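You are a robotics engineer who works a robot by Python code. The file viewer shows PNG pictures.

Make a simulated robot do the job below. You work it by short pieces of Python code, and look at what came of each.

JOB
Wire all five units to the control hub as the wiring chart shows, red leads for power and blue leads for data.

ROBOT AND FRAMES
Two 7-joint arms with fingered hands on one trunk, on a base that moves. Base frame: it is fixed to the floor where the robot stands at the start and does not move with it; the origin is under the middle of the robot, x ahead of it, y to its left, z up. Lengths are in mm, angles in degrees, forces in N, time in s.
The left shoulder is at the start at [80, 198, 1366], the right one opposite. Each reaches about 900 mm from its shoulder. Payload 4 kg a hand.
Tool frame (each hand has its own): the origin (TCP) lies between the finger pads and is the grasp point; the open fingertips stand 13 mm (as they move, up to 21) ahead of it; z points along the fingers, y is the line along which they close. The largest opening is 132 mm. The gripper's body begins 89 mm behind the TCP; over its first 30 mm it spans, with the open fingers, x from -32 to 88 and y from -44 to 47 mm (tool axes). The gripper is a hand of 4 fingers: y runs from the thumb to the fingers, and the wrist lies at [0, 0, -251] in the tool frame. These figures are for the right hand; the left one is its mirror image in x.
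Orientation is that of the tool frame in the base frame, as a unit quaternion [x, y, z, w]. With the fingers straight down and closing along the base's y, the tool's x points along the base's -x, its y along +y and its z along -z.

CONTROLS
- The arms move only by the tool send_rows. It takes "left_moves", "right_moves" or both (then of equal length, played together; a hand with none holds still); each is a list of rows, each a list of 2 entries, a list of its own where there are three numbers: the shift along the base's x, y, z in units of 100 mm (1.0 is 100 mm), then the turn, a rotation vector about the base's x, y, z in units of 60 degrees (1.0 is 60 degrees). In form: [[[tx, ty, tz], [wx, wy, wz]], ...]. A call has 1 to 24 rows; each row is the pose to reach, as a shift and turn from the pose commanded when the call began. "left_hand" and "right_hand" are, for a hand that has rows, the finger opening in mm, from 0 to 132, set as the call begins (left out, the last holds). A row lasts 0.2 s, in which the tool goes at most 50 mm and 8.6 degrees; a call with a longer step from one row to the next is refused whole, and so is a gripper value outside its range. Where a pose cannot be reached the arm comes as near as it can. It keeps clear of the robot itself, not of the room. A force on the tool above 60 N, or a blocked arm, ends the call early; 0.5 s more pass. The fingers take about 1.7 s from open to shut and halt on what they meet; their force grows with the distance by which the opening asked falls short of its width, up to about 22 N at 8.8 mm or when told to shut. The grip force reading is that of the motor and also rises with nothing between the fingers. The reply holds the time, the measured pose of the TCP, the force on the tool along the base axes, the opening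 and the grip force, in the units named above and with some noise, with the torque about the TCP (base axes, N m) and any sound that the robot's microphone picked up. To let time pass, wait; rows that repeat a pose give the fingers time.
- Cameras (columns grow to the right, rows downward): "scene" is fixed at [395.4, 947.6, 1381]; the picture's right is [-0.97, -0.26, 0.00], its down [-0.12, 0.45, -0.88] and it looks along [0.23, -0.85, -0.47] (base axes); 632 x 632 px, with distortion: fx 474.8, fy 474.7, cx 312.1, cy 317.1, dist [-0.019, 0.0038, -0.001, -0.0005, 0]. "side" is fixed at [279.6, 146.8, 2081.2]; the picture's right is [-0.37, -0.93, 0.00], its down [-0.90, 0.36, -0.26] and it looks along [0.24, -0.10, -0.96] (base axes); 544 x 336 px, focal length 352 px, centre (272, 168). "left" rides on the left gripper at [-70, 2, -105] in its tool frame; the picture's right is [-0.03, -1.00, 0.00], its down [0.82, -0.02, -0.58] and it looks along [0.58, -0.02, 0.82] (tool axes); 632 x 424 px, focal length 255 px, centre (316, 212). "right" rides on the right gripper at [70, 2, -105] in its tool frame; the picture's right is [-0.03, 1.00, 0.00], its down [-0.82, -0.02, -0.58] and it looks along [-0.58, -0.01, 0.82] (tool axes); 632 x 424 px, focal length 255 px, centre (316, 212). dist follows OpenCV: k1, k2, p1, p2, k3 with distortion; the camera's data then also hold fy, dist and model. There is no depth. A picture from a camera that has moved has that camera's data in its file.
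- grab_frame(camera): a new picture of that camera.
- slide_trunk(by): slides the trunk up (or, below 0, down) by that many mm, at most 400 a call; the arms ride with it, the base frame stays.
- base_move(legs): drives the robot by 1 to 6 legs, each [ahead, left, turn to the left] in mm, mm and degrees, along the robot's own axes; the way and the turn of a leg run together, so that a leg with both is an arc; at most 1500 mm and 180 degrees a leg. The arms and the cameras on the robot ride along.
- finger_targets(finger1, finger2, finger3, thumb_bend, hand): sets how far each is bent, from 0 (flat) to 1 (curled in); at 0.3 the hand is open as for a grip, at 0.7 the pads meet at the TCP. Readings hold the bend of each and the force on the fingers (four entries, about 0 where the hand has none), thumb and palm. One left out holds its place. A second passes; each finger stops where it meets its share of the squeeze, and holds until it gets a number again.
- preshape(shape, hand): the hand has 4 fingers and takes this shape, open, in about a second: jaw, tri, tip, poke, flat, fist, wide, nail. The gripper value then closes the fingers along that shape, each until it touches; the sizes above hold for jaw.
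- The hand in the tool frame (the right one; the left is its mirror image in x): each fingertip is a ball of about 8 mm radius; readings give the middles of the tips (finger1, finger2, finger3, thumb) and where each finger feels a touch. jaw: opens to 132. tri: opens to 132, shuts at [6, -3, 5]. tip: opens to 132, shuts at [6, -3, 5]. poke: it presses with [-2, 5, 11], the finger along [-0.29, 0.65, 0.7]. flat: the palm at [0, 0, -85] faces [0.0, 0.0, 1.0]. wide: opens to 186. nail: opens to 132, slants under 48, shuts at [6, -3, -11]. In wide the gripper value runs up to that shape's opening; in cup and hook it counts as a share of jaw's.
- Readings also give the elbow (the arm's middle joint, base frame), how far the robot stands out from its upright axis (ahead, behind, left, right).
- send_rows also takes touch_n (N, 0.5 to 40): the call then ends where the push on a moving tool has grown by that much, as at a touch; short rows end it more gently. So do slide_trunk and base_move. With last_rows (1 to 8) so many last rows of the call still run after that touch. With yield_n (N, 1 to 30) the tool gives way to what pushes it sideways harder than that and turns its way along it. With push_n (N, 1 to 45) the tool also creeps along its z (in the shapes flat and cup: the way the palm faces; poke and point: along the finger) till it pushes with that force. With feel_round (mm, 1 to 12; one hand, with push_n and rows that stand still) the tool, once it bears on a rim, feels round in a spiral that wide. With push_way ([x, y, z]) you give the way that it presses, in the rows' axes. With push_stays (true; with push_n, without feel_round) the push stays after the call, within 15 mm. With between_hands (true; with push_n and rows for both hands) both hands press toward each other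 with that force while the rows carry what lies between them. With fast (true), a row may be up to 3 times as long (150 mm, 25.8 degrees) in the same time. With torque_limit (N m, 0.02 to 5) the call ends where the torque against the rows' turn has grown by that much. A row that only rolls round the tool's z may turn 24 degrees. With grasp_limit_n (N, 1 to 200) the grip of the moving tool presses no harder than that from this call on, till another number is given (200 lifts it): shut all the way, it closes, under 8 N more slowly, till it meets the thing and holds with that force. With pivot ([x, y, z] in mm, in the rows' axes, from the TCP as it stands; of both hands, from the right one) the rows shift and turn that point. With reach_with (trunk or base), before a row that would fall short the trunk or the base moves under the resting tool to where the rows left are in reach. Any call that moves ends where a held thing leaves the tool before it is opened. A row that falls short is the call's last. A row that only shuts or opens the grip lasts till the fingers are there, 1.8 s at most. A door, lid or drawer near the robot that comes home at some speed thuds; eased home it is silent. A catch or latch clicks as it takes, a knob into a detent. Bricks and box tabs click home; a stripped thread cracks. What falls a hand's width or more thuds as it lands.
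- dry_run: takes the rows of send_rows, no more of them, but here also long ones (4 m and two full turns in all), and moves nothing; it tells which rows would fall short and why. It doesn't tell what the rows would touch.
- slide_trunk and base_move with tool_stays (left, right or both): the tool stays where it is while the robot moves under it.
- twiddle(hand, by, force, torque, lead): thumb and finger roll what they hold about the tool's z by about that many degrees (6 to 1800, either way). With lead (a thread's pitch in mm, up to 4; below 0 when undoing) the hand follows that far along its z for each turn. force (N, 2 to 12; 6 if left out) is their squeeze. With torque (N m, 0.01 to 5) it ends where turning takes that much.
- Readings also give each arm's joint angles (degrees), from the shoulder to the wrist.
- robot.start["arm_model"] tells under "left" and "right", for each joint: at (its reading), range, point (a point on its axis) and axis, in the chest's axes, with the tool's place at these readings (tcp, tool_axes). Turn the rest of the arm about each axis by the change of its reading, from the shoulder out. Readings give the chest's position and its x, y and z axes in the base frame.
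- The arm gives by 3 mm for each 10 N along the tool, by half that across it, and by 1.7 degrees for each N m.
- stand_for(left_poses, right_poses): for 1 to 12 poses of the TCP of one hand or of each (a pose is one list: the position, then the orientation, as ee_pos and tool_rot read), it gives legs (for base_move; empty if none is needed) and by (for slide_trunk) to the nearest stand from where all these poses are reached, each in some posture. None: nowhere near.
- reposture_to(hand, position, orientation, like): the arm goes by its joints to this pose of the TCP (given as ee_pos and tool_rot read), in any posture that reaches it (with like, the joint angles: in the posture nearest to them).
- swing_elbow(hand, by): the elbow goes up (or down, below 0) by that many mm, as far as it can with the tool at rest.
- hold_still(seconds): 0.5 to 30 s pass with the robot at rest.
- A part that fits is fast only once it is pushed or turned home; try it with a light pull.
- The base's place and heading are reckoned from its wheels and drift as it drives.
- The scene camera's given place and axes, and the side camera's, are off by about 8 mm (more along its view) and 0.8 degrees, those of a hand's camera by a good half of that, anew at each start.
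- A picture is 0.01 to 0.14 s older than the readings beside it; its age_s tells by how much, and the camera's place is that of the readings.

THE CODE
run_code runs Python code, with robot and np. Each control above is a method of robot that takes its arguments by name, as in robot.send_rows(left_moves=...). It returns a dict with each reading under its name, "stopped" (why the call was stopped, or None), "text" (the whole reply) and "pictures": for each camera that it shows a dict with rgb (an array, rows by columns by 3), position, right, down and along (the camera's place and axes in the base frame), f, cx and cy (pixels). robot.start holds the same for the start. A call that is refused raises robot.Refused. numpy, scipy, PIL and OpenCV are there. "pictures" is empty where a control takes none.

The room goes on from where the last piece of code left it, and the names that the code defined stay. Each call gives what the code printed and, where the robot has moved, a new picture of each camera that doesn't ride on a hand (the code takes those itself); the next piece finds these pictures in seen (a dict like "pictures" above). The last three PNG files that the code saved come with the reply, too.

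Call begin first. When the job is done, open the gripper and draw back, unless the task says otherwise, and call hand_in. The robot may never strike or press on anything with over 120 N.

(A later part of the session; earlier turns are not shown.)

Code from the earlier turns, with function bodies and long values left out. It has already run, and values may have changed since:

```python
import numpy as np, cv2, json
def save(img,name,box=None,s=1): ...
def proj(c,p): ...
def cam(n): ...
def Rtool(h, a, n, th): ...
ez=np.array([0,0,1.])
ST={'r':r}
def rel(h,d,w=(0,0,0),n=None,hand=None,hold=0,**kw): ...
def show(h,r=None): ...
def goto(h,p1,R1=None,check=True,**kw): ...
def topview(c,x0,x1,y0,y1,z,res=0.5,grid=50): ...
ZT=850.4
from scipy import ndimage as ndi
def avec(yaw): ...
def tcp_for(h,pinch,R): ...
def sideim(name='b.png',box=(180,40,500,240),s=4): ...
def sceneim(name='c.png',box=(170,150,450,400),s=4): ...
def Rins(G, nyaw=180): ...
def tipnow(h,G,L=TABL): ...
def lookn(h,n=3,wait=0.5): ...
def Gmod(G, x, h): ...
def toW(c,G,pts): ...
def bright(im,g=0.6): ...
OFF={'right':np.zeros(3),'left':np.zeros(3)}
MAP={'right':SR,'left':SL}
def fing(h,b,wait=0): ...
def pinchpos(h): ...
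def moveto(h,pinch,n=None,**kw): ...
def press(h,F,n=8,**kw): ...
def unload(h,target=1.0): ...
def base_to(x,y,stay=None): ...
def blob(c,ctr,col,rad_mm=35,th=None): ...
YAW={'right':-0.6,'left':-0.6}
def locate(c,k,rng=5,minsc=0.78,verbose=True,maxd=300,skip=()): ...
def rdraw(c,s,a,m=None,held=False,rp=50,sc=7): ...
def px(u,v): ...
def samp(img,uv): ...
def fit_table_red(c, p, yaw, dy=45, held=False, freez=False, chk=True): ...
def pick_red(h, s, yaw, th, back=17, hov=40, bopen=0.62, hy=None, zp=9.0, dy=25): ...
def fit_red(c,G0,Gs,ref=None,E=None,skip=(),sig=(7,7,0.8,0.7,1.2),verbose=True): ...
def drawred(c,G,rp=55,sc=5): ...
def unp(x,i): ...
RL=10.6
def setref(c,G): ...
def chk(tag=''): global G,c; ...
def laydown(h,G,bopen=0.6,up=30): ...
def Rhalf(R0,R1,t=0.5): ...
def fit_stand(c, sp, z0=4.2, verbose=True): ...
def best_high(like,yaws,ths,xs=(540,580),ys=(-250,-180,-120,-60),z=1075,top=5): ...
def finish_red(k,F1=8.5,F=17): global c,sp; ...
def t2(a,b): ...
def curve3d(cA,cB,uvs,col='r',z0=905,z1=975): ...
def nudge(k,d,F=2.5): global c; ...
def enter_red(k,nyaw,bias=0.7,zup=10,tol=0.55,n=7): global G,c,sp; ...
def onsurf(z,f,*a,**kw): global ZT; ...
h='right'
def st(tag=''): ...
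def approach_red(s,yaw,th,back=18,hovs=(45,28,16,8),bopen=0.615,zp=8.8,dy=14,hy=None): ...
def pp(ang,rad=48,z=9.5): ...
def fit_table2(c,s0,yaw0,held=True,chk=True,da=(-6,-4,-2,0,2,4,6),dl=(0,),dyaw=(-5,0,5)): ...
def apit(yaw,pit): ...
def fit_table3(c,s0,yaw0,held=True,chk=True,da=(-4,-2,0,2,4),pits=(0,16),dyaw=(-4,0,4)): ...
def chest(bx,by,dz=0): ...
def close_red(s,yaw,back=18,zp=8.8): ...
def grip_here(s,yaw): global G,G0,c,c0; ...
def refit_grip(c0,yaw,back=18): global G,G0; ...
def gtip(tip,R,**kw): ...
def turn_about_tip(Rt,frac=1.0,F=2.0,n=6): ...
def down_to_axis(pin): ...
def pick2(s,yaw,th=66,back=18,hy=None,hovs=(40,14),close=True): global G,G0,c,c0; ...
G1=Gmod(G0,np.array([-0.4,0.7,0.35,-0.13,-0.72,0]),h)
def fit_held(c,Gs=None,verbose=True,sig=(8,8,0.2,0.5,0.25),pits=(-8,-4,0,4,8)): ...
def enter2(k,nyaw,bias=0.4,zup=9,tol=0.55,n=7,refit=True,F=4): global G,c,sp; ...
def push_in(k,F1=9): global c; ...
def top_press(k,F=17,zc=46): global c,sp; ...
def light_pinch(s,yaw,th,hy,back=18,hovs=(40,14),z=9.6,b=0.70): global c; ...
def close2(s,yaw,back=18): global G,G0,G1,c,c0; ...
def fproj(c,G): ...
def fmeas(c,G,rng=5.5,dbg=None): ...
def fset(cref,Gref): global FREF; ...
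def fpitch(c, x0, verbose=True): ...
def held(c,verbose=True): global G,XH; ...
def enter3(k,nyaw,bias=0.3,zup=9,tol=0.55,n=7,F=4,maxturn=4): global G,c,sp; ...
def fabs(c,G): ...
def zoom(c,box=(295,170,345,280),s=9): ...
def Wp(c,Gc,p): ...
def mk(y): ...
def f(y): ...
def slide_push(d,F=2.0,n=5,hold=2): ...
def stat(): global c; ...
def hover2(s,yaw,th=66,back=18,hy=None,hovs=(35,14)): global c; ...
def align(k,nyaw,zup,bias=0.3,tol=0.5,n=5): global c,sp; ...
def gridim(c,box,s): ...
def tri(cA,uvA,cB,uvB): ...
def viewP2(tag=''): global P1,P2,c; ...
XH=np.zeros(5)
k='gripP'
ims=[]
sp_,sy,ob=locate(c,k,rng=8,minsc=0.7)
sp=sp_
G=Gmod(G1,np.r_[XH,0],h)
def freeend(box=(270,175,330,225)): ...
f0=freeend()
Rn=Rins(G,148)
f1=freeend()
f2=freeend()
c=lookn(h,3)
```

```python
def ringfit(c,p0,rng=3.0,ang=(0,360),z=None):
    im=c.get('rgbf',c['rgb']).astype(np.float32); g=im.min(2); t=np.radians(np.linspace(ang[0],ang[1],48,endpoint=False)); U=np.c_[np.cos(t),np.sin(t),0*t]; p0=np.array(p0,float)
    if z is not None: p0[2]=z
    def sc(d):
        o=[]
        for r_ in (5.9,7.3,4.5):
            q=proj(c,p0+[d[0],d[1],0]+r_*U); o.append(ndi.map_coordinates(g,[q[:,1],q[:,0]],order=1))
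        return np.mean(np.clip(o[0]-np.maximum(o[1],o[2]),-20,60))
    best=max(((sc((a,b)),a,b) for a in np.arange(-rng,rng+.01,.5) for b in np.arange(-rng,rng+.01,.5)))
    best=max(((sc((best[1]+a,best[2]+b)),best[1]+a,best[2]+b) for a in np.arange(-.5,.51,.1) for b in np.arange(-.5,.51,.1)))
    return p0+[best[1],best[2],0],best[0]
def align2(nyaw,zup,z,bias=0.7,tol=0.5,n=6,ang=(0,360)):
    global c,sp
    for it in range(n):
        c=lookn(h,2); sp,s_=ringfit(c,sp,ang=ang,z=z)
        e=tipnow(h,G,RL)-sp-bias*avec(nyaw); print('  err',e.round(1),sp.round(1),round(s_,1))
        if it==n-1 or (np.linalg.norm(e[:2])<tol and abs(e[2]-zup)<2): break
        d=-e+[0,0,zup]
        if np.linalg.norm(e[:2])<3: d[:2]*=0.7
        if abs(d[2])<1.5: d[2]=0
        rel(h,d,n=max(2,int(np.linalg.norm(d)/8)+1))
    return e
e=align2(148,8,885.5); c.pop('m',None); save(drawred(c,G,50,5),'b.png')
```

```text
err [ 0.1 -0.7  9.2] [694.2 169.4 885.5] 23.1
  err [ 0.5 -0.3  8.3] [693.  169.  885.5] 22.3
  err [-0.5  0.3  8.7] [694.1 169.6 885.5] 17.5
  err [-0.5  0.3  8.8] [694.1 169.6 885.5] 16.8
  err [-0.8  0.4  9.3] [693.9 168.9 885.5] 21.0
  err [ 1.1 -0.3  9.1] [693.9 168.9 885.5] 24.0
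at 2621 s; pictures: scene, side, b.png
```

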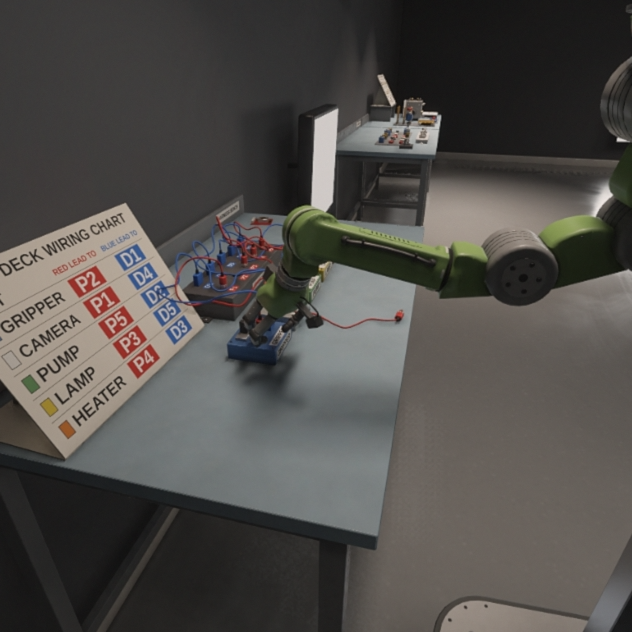

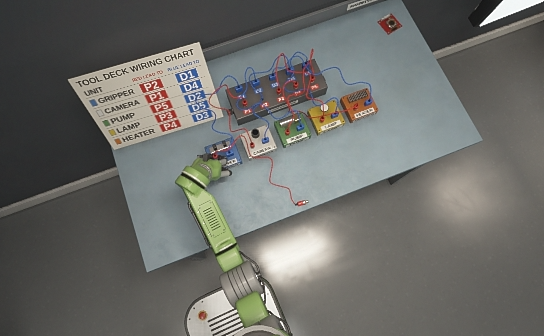

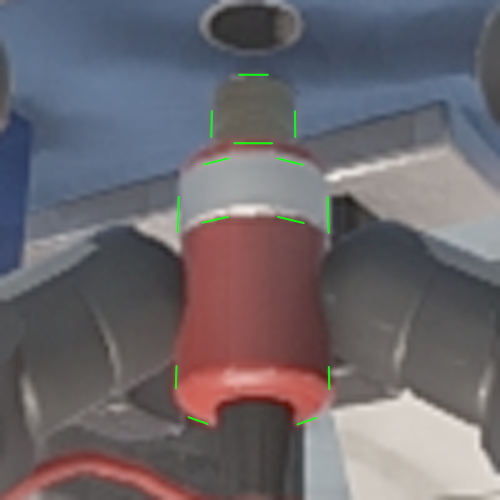

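```python
e=align2(148,8,885.5,bias=0.8,tol=0.55,n=10); im1=drawred(c,G,50,5)
if np.linalg.norm(e[:2])<0.7:
    press(h,4,n=14); c=lookn(h,2); print(tipnow(h,G,RL)-sp); save(np.hstack([im1,drawred(c,G,50,5)]),'b.png'); save(stat(),'a.png'); save(freeend(),'c.png')
```

```text
err [ 1.2 -0.3  9.1] [693.9 169.  885.5] 24.7
  err [0.  0.5 9.6] [693.4 169.2 885.5] 21.7
  press 4 None ['stops so far: 1']
[-0.26  0.23 -5.49]
pinch [-1.4  0.7 20.5] [0.1, 7.5, 6.7, 0.0] [0.04, 0.36, 4.03] [[-18.1, 11.5, 4.5], [-18.3, -12.5, 3.3]]
at 2626 s; pictures: scene, side, b.png, a.png, c.png
```

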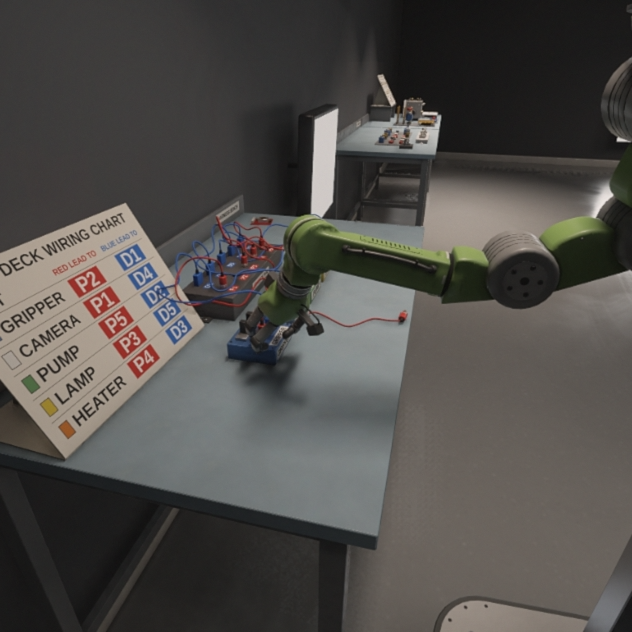

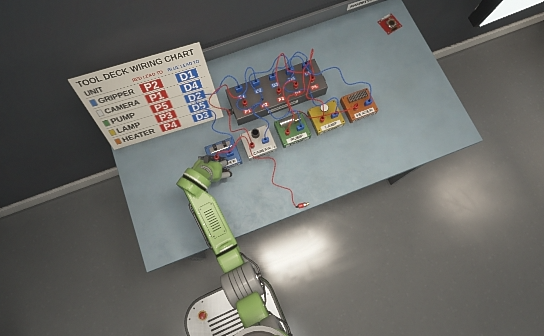

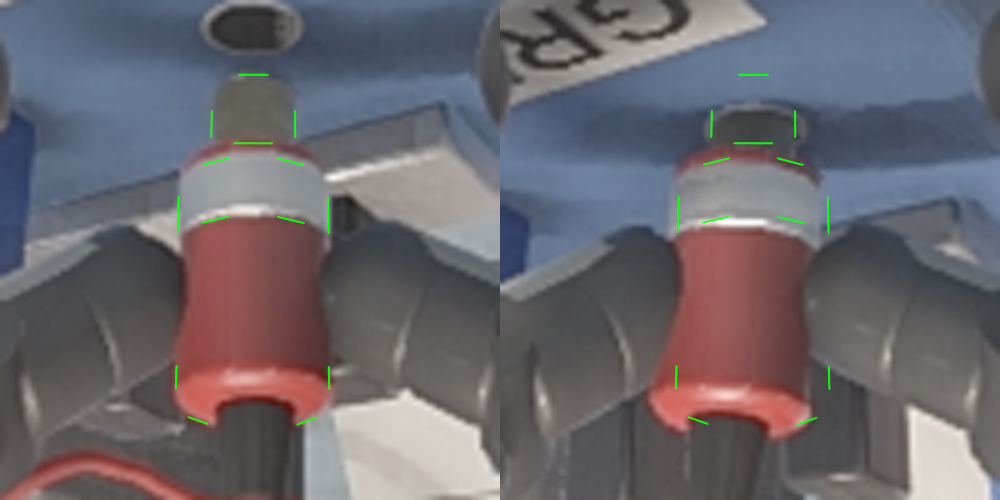

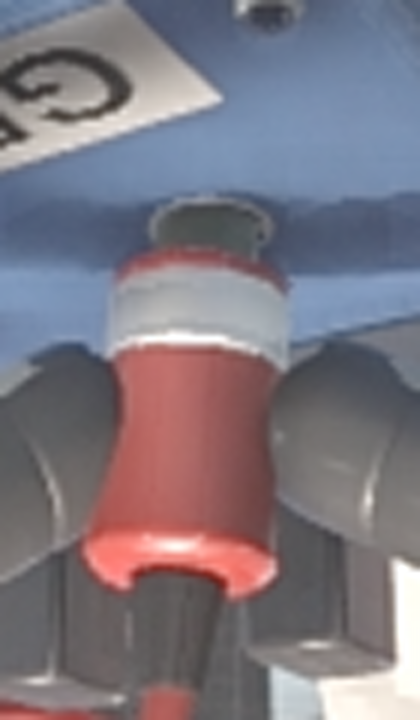

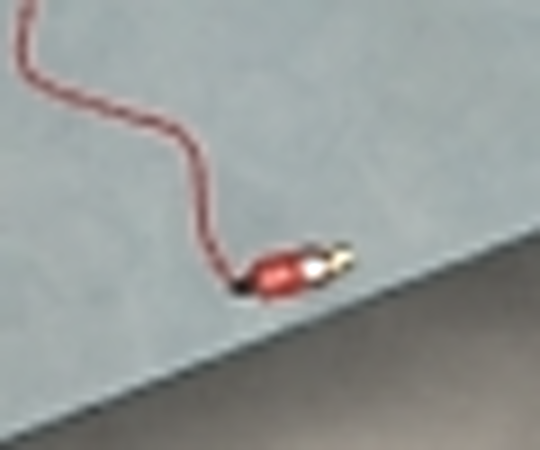

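```python
c=lookn(h,2); save(bright(c['rgb']),'a.png',s=2); r=ST['r']; print(r[h+'_fingertips'],r[h+'_finger forces'],r[h+'_bend'],[l for l in r['text'].split('\n') if 'touch' in l]); sceneim('c.png',(210,270,330,380),8)
```

```text
[[17.8, 26.7, -11.0], [-18.1, 11.5, 4.5], [-18.3, -12.5, 3.3], [18.4, -27.6, -10.8]] [0.1, 7.5, 6.6, 0.1, 0.0, 0.0] [0.63, 0.68, 0.68, 0.4] ['right_touch: [-, [-17.8, 7.6, 4.3], [-17.9, -9.9, 4.5], -]']
at 2627 s; pictures: scene, side, a.png, c.png
```

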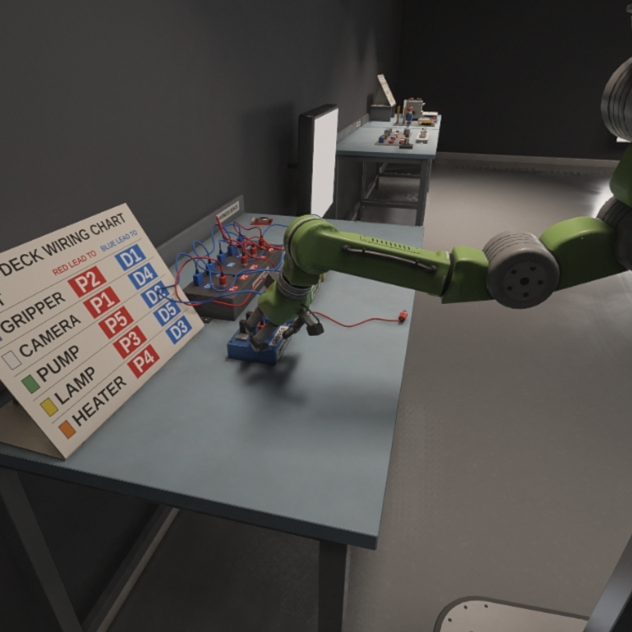

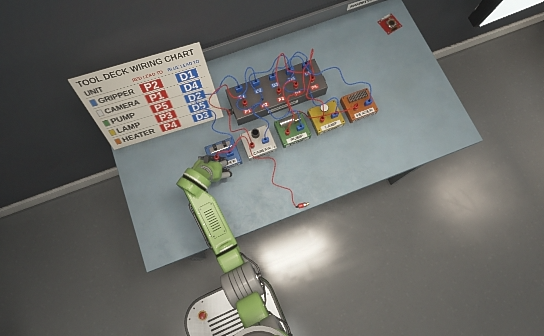

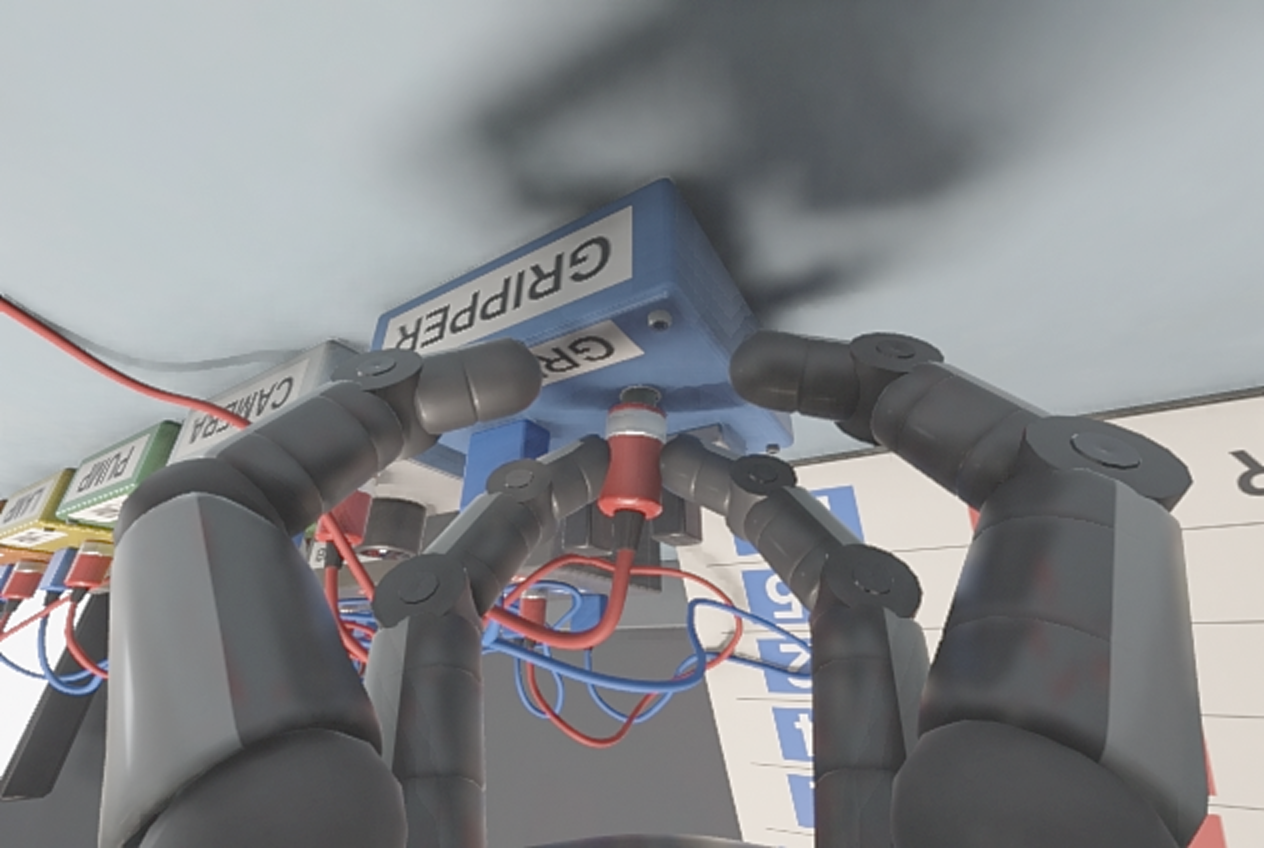

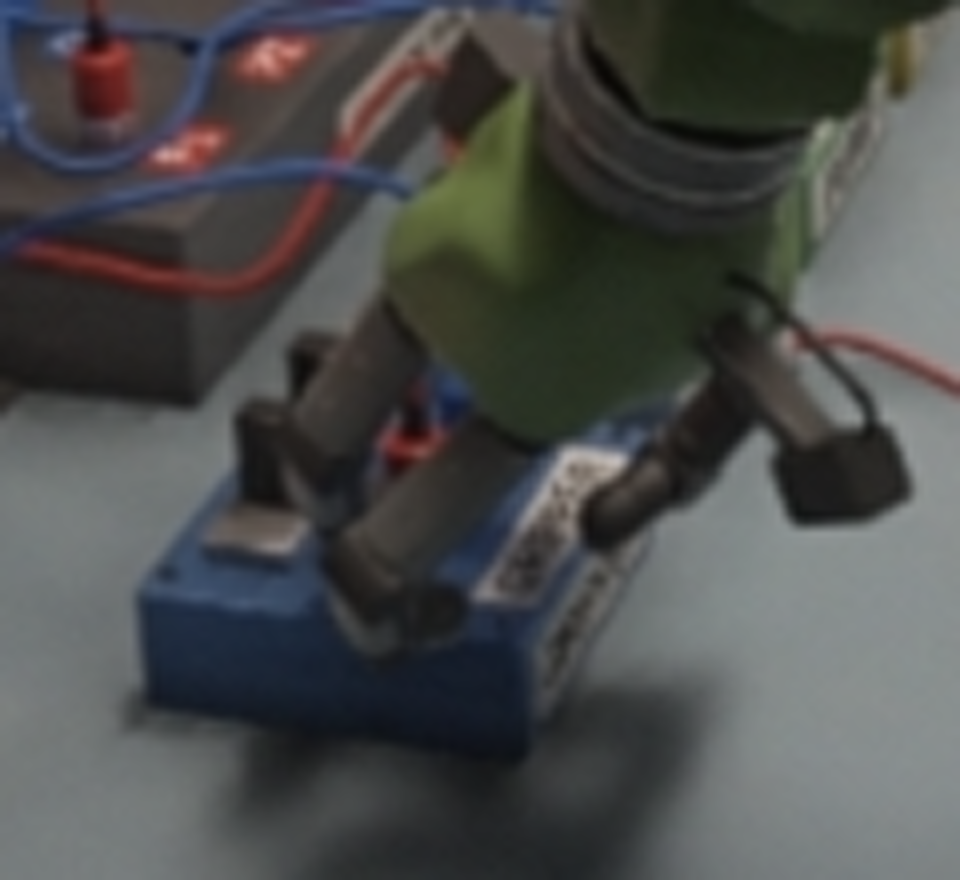

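```python
ims=[]
slide_push(1.5*avec(58),F=3.5,n=3,hold=3); ims.append(stat())
press(h,7,n=8); ims.append(stat())
save(np.hstack(ims),'a.png'); save(freeend(),'c.png')
```

```text
pinch [-1.2  2.2 20.2] [0.0, 6.5, 7.4, 0.0] [-0.24, -0.89, 3.29] [[-18.1, 11.5, 4.5], [-18.3, -12.5, 3.3]]
  press 7 None ['stops so far: 1']
pinch [-0.7  0.2 19.9] [0.0, 7.4, 7.7, 0.0] [-0.18, -0.52, 5.92] [[-18.3, 11.6, 3.2], [-18.3, -12.5, 3.3]]
at 2631 s; pictures: scene, side, a.png, c.png
```

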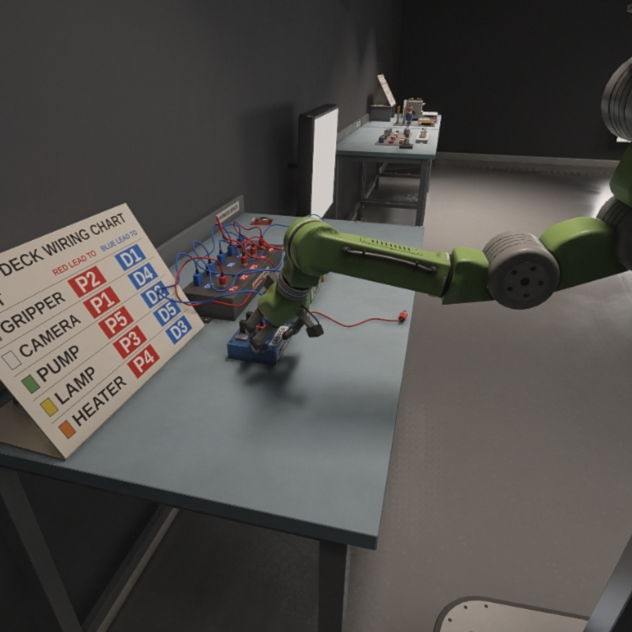

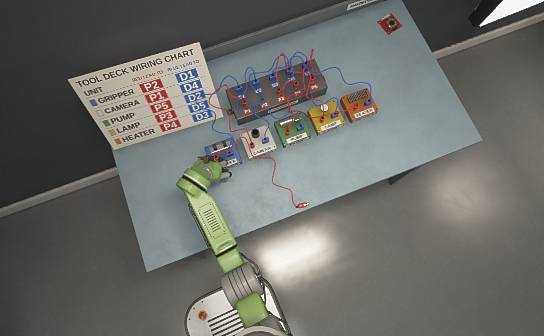

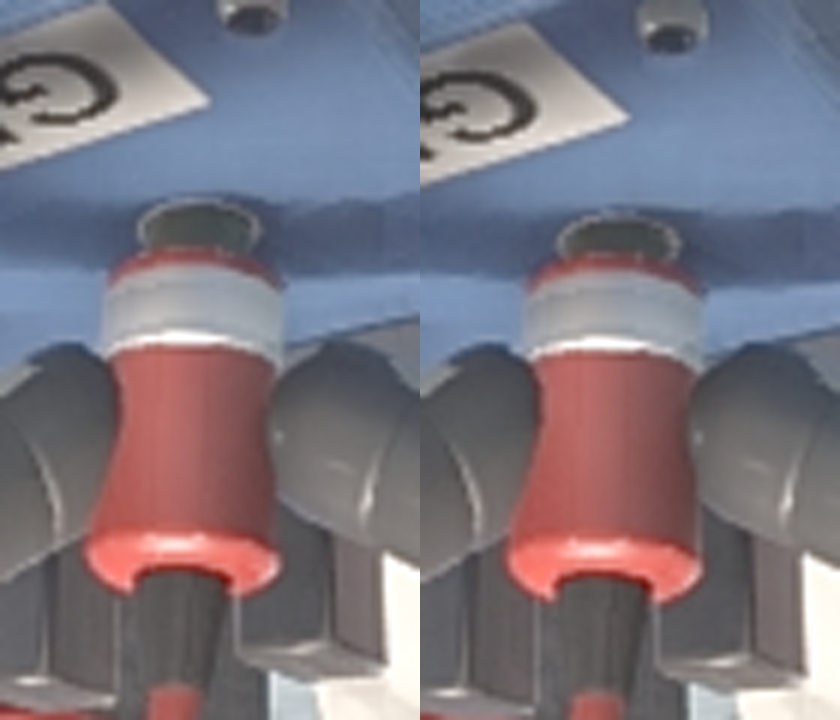

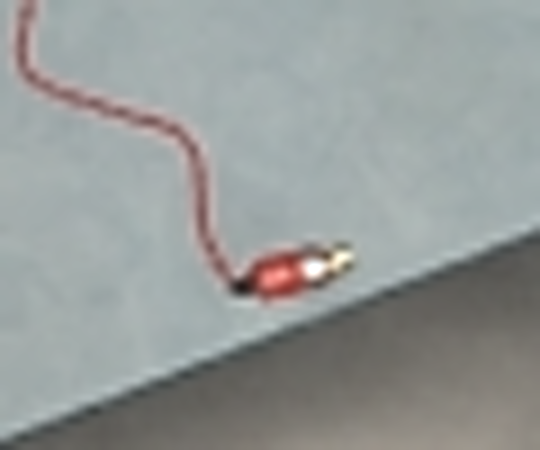

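```python
press(h,9,n=8); i0=stat()
unload(h); fing(h,0.66); fing(h,0.62,0.5); i1=stat(); f1=freeend(); moveto(h,sp+[0,0,46]); i2=stat()
save(np.hstack([i0,i1,i2]),'b.png'); save(np.hstack([f1,freeend()]),'c.png'); save(bright(c['rgb']),'a.png',s=1.5)
```

```text
press 9 None ['stops so far: 1']
pinch [-1.2  2.1 17.7] [0.0, 7.4, 8.1, 0.0] [-0.4, -0.6, 8.22] [[-18.3, 11.6, 3.2], [-18.3, -12.5, 3.3]]
pinch [-0.6  1.2 18.2] [0.0, 0.0, 0.1, 0.1] [0.13, 0.47, 0.06] [[-18.8, 20.5, 4.2], [-18.3, -21.2, 5.1]]
pinch [-0.2  1.7 46.6] [0.0, 0.0, 0.0, 0.0] [0.1, -0.12, 0.0] [[-18.8, 20.5, 4.2], [-18.3, -21.2, 5.1]]
at 2639 s; pictures: scene, side, b.png, c.png, a.png
```

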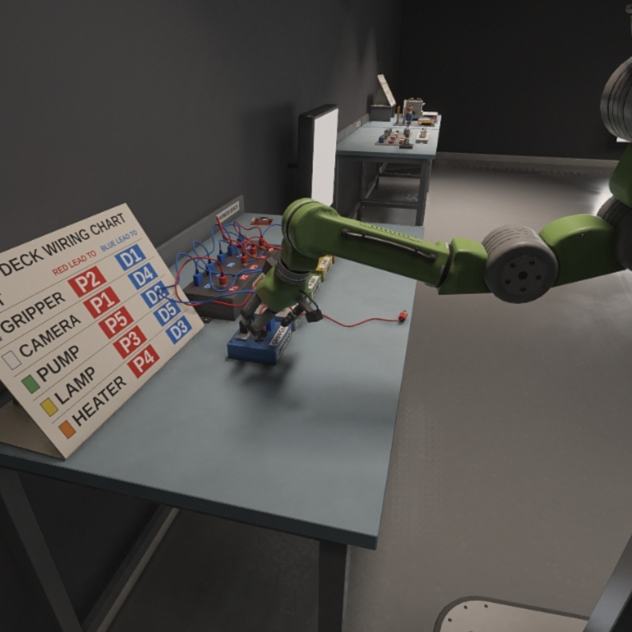

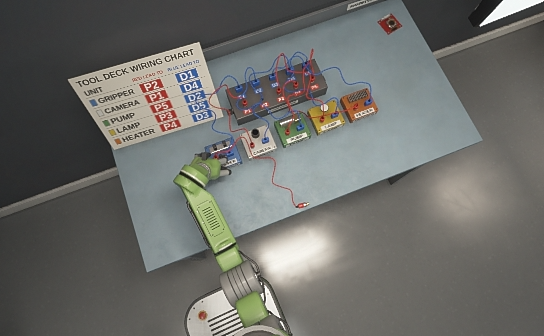

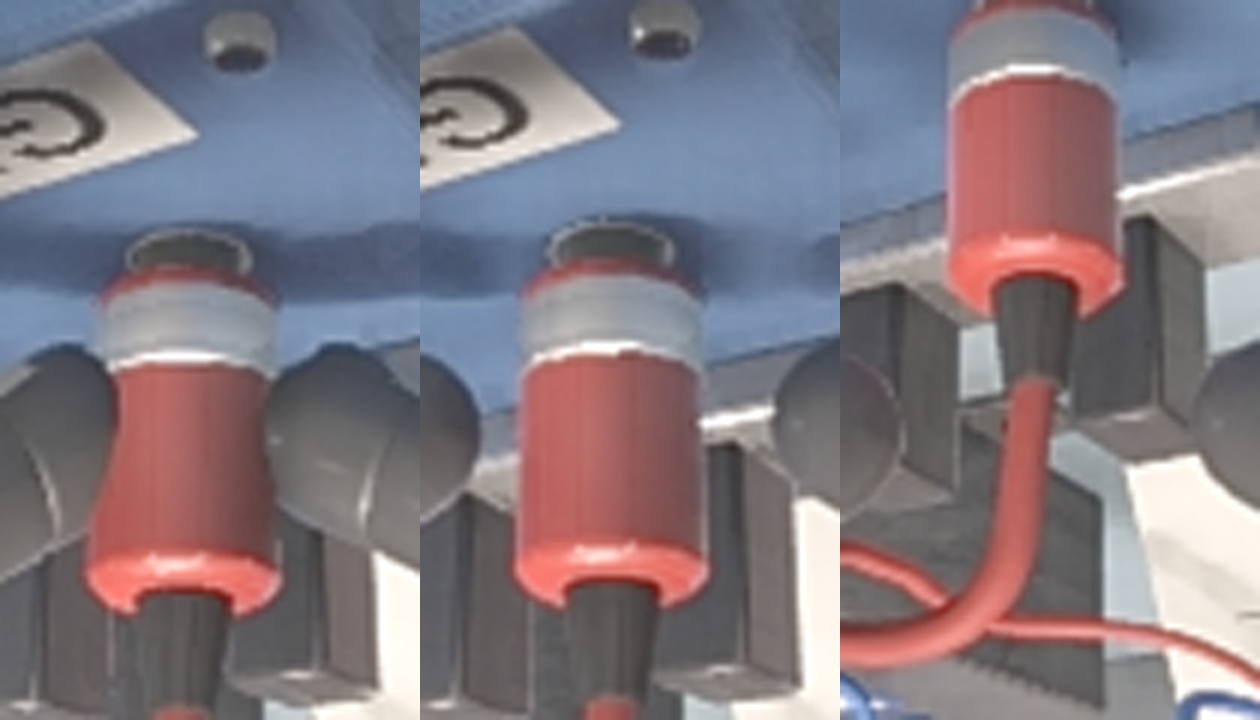

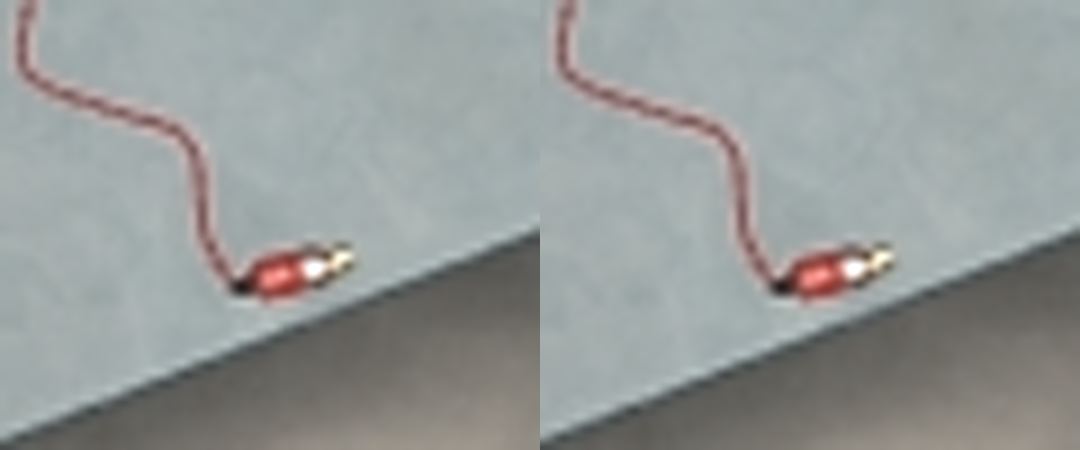

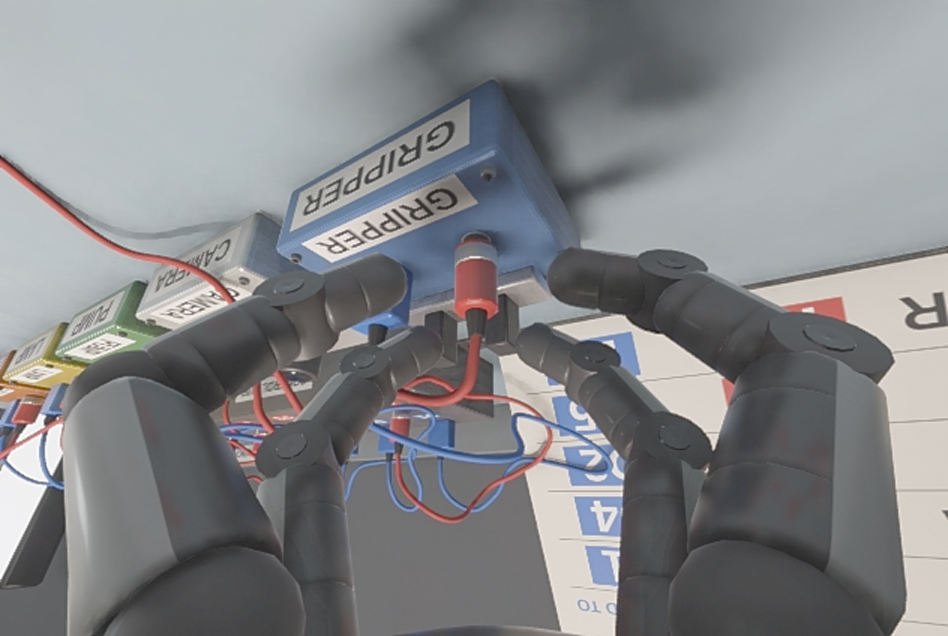

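```python
OFF[h]=sp-MAP[h][k]
ok=top_press(k); f1=freeend()
if ok:
    rel(h,14*avec(150)+[0,0,8],n=3,touch_n=2); r=rel(h,[-70,20,15],n=8,touch_n=2); st()
save(np.hstack([f1,freeend()]),'c.png'); sideim('b.png',(180,100,360,230),6)
```

```text
standing [-3.   2.5  7.2] res [-1.1 -0.  -0.8  1.  -1.1  0.2 -0.   0.1 -0.1  0.1  0.2]
  stand [-2.97  2.46  7.19]
  over top [ 3.1  -0.85 46.48]
  over top [ 0.9  -1.35 46.08]
  press 5 None ['stops so far: 1']
  pinch [-0.54  0.33 39.68]
  press 17 None ['heard: snap', 'stops so far: 1']
  pinch [-0.13 -0.08 32.98] [0.1, 6.7, 12.0, 0.1, 0.1, 0.0] [-2.42, -1.76, 17.36]
STOPPED stopped in row 2 (right hand): the held thing left the tool; the commanded pose is now the measured one
  standing [-1.4 -0.1  0.5] res [-0.9 -0.   0.2 -0.1 -0.8  0.2 -0.1  0.1  0.1 -0.1  1.2]
seated True
 [593. 211. 944.] ff [0.0, 0.0, 0.0, 0.0] F None None
at 2662 s; pictures: scene, side, a.png, c.png, b.png
```

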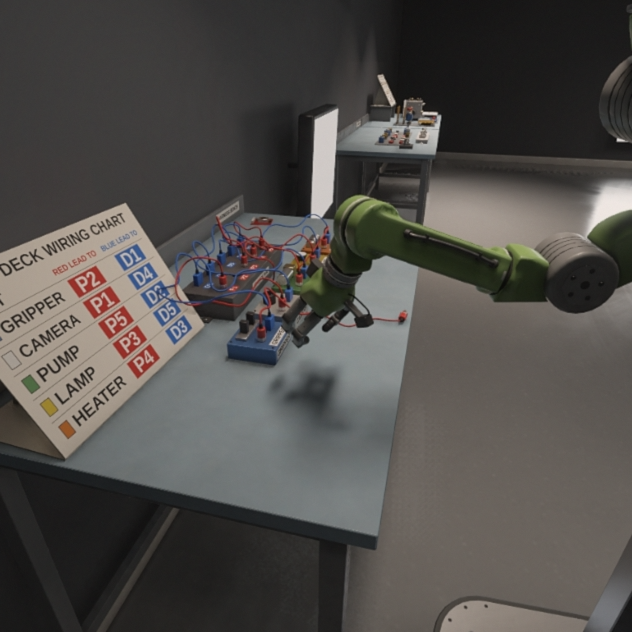

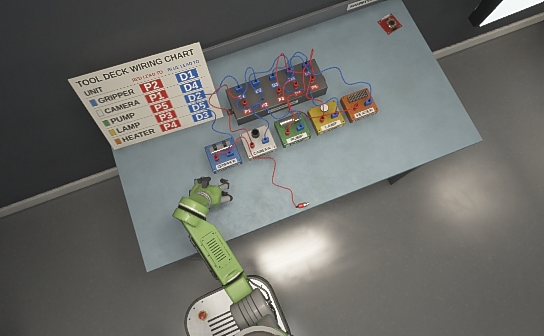

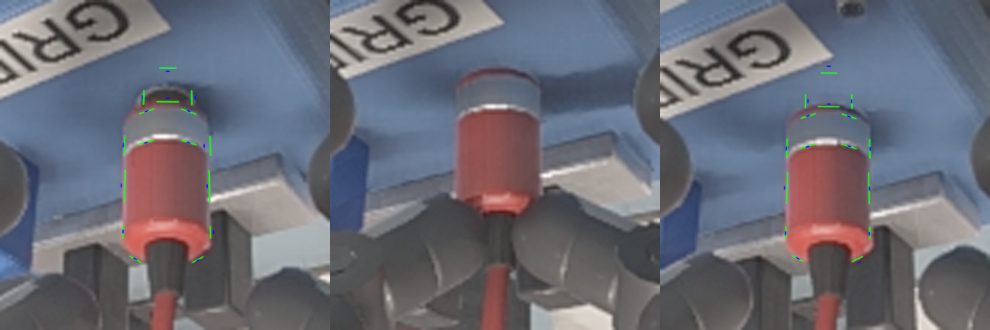

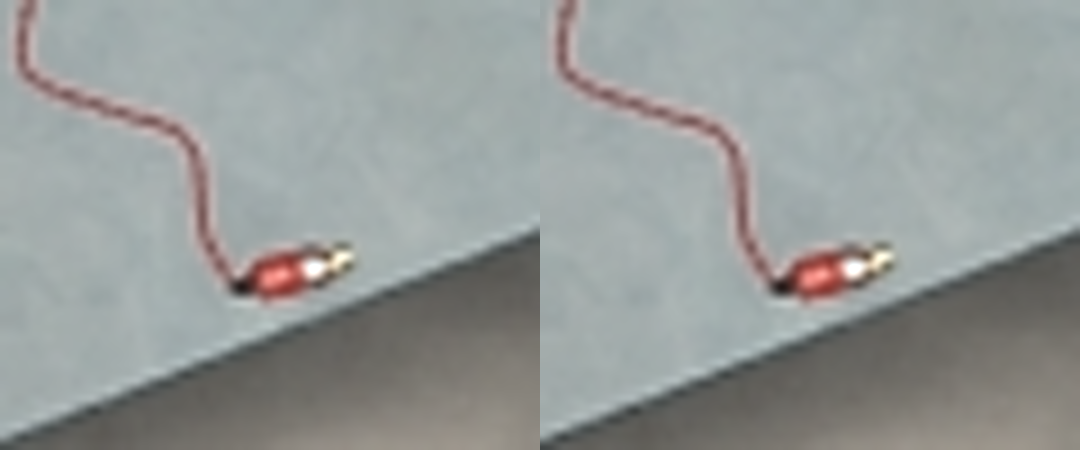

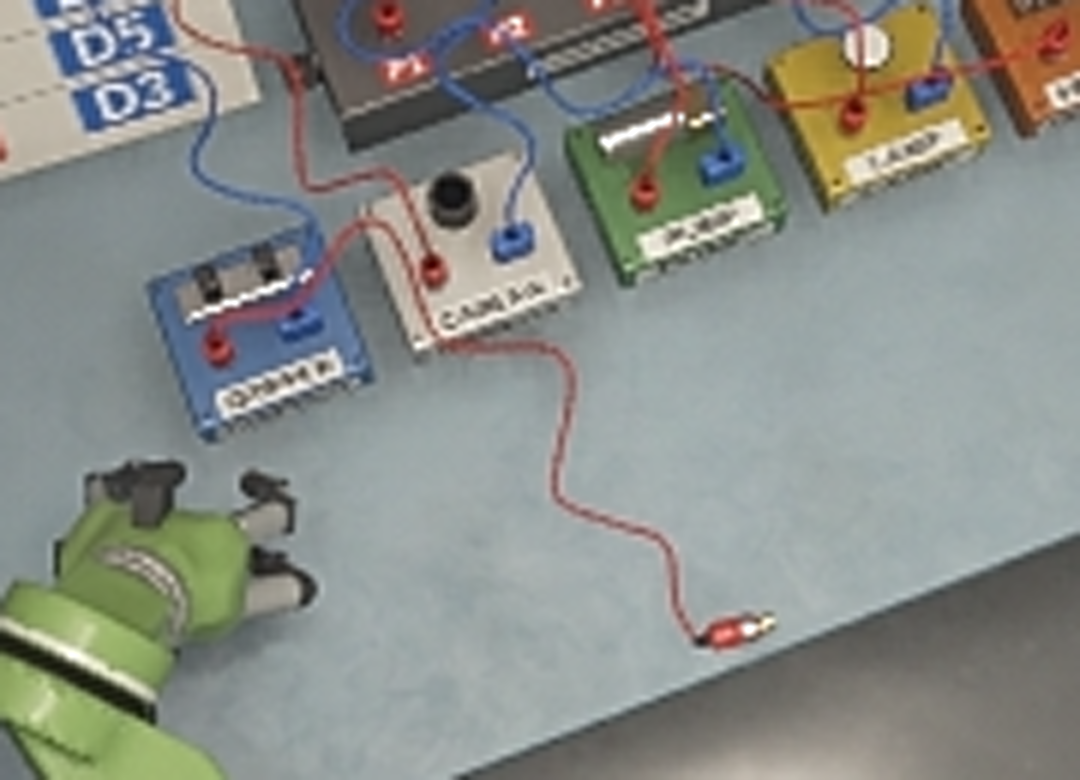

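```python
R=Rtool(h,avec(165),ez,-5); goto(h,tcp_for(h,[570,215,1010],R),R,step=20)
base_to(-30,195); print(pinchpos(h))
R=Rtool(h,avec(205),ez,12); goto(h,tcp_for(h,[465,-25,970],R),R)
R=Rtool(h,avec(240),ez,25); goto(h,tcp_for(h,[450,-25,950],R),R)
R=Rtool(h,avec(272),ez,42); goto(h,tcp_for(h,[445,-20,940],R),R); c=lookn(h,2); show(h)
save(bright(topview(c,390,550,-110,70,ZT+5,res=0.2,grid=20)),'a.png'); save(bright(c['rgb']),'b.png',s=1.5)
```

```text
base [-24.5, 195.1, -0.1] None ['stops so far: 1']
[ 484.39  -13.5  1011.25]
right [445.6, -29.0, 956.1] F [-0.4, -0.7, 0.4] open 38.9 ff [0.0, 0.1, 0.0, 0.0, 0.0, 0.0] q [-20.2, -18.4, 72.4, 49.2, 14.7, -145.3, -117.5] elb [150.8, 30.2, 1107.9] ['stops so far: 1']
at 2671 s; pictures: scene, side, a.png, b.png
```

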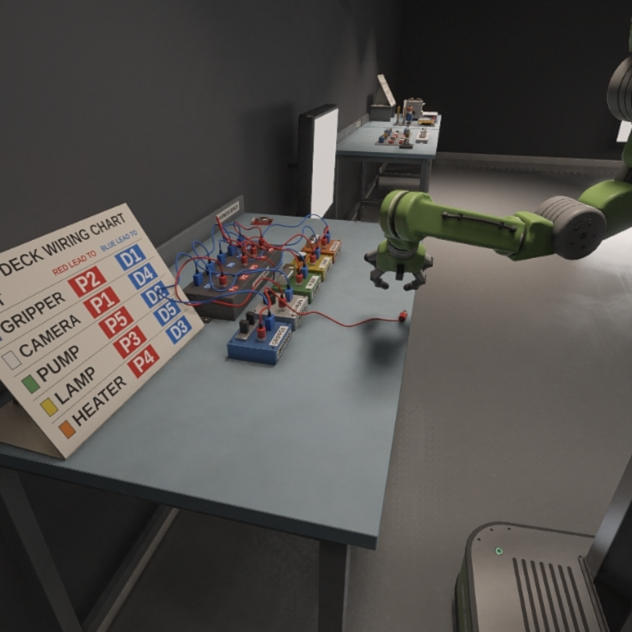

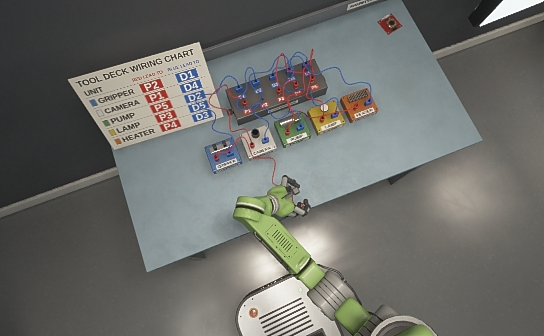

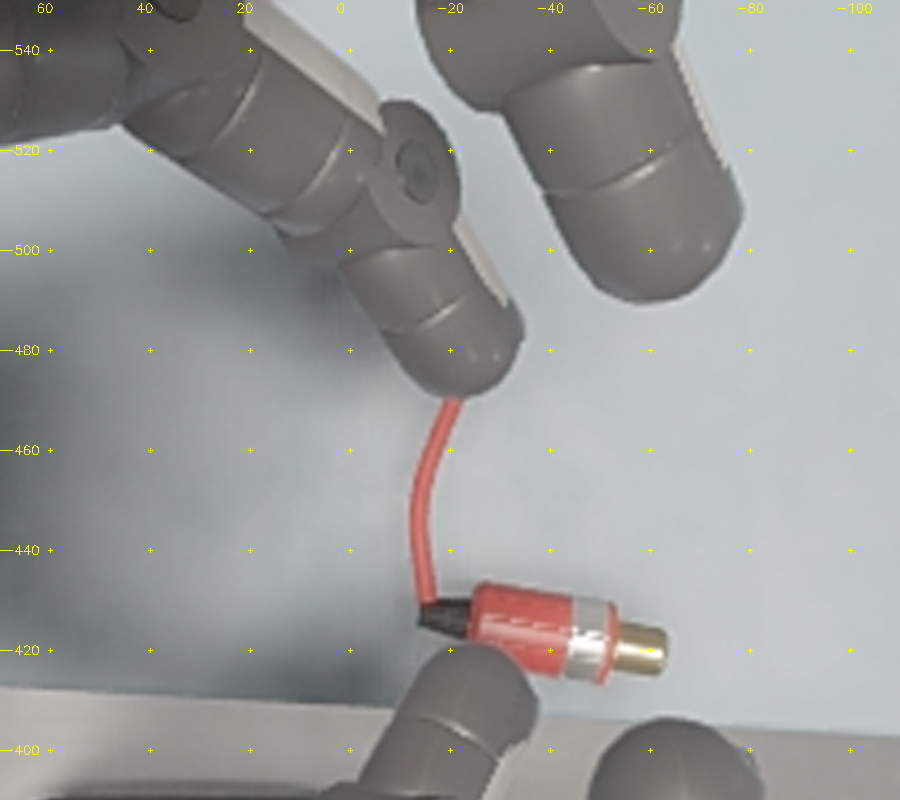

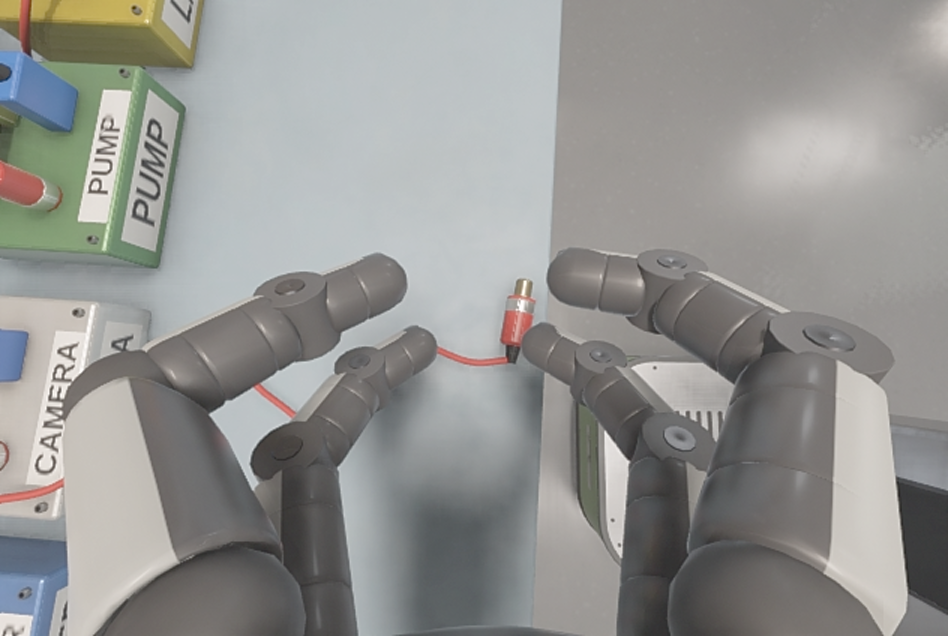

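```python
s,yaw,im=fit_table_red(c,[424,-38],262,dy=15,chk=False)
s,yaw=light_pinch(s,yaw,40,yaw,back=15,z=10.5)
c=lookn(h,1); i1=bright(c['rgb'])
R=Rtool(h,avec(250),ez,40); goto(h,tcp_for(h,[480,-125,ZT+11],R),R,step=6,astep=2); st(); c=lookn(h,1)
save(np.vstack([i1,bright(c['rgb'])]),'b.png',s=1.3); sideim('c.png',(180,100,360,230),6)
```

```text
red [421.47 -51.41 858.4 ] yaw 260.4 med 0.14 bad 2
red [421.4 -52.1 858.4] yaw 260.6 pitch 0 score 0.27 bad 3
red [420.7 -50.5 858.4] yaw 260.4 pitch 0 score 0.27 bad 3
pinch height 10.7 ff [0.0, 0.0] off xy [ 1.23 -1.26]
red [421.9 -51.  858.4] yaw 260.7 pitch 0 score 0.26 bad 3
err [ 0.13 -0.71  2.71]
[0.1, 5.0, 4.8, 0.0, 0.1, 0.1] [[-18.1, 13.7, 7.1], [-18.3, -13.7, 8.3]]
 [ 478. -136.  878.] ff [0.0, 7.2, 4.9, 0.0] F None None
at 2688 s; pictures: scene, side, a.png, b.png, c.png
```

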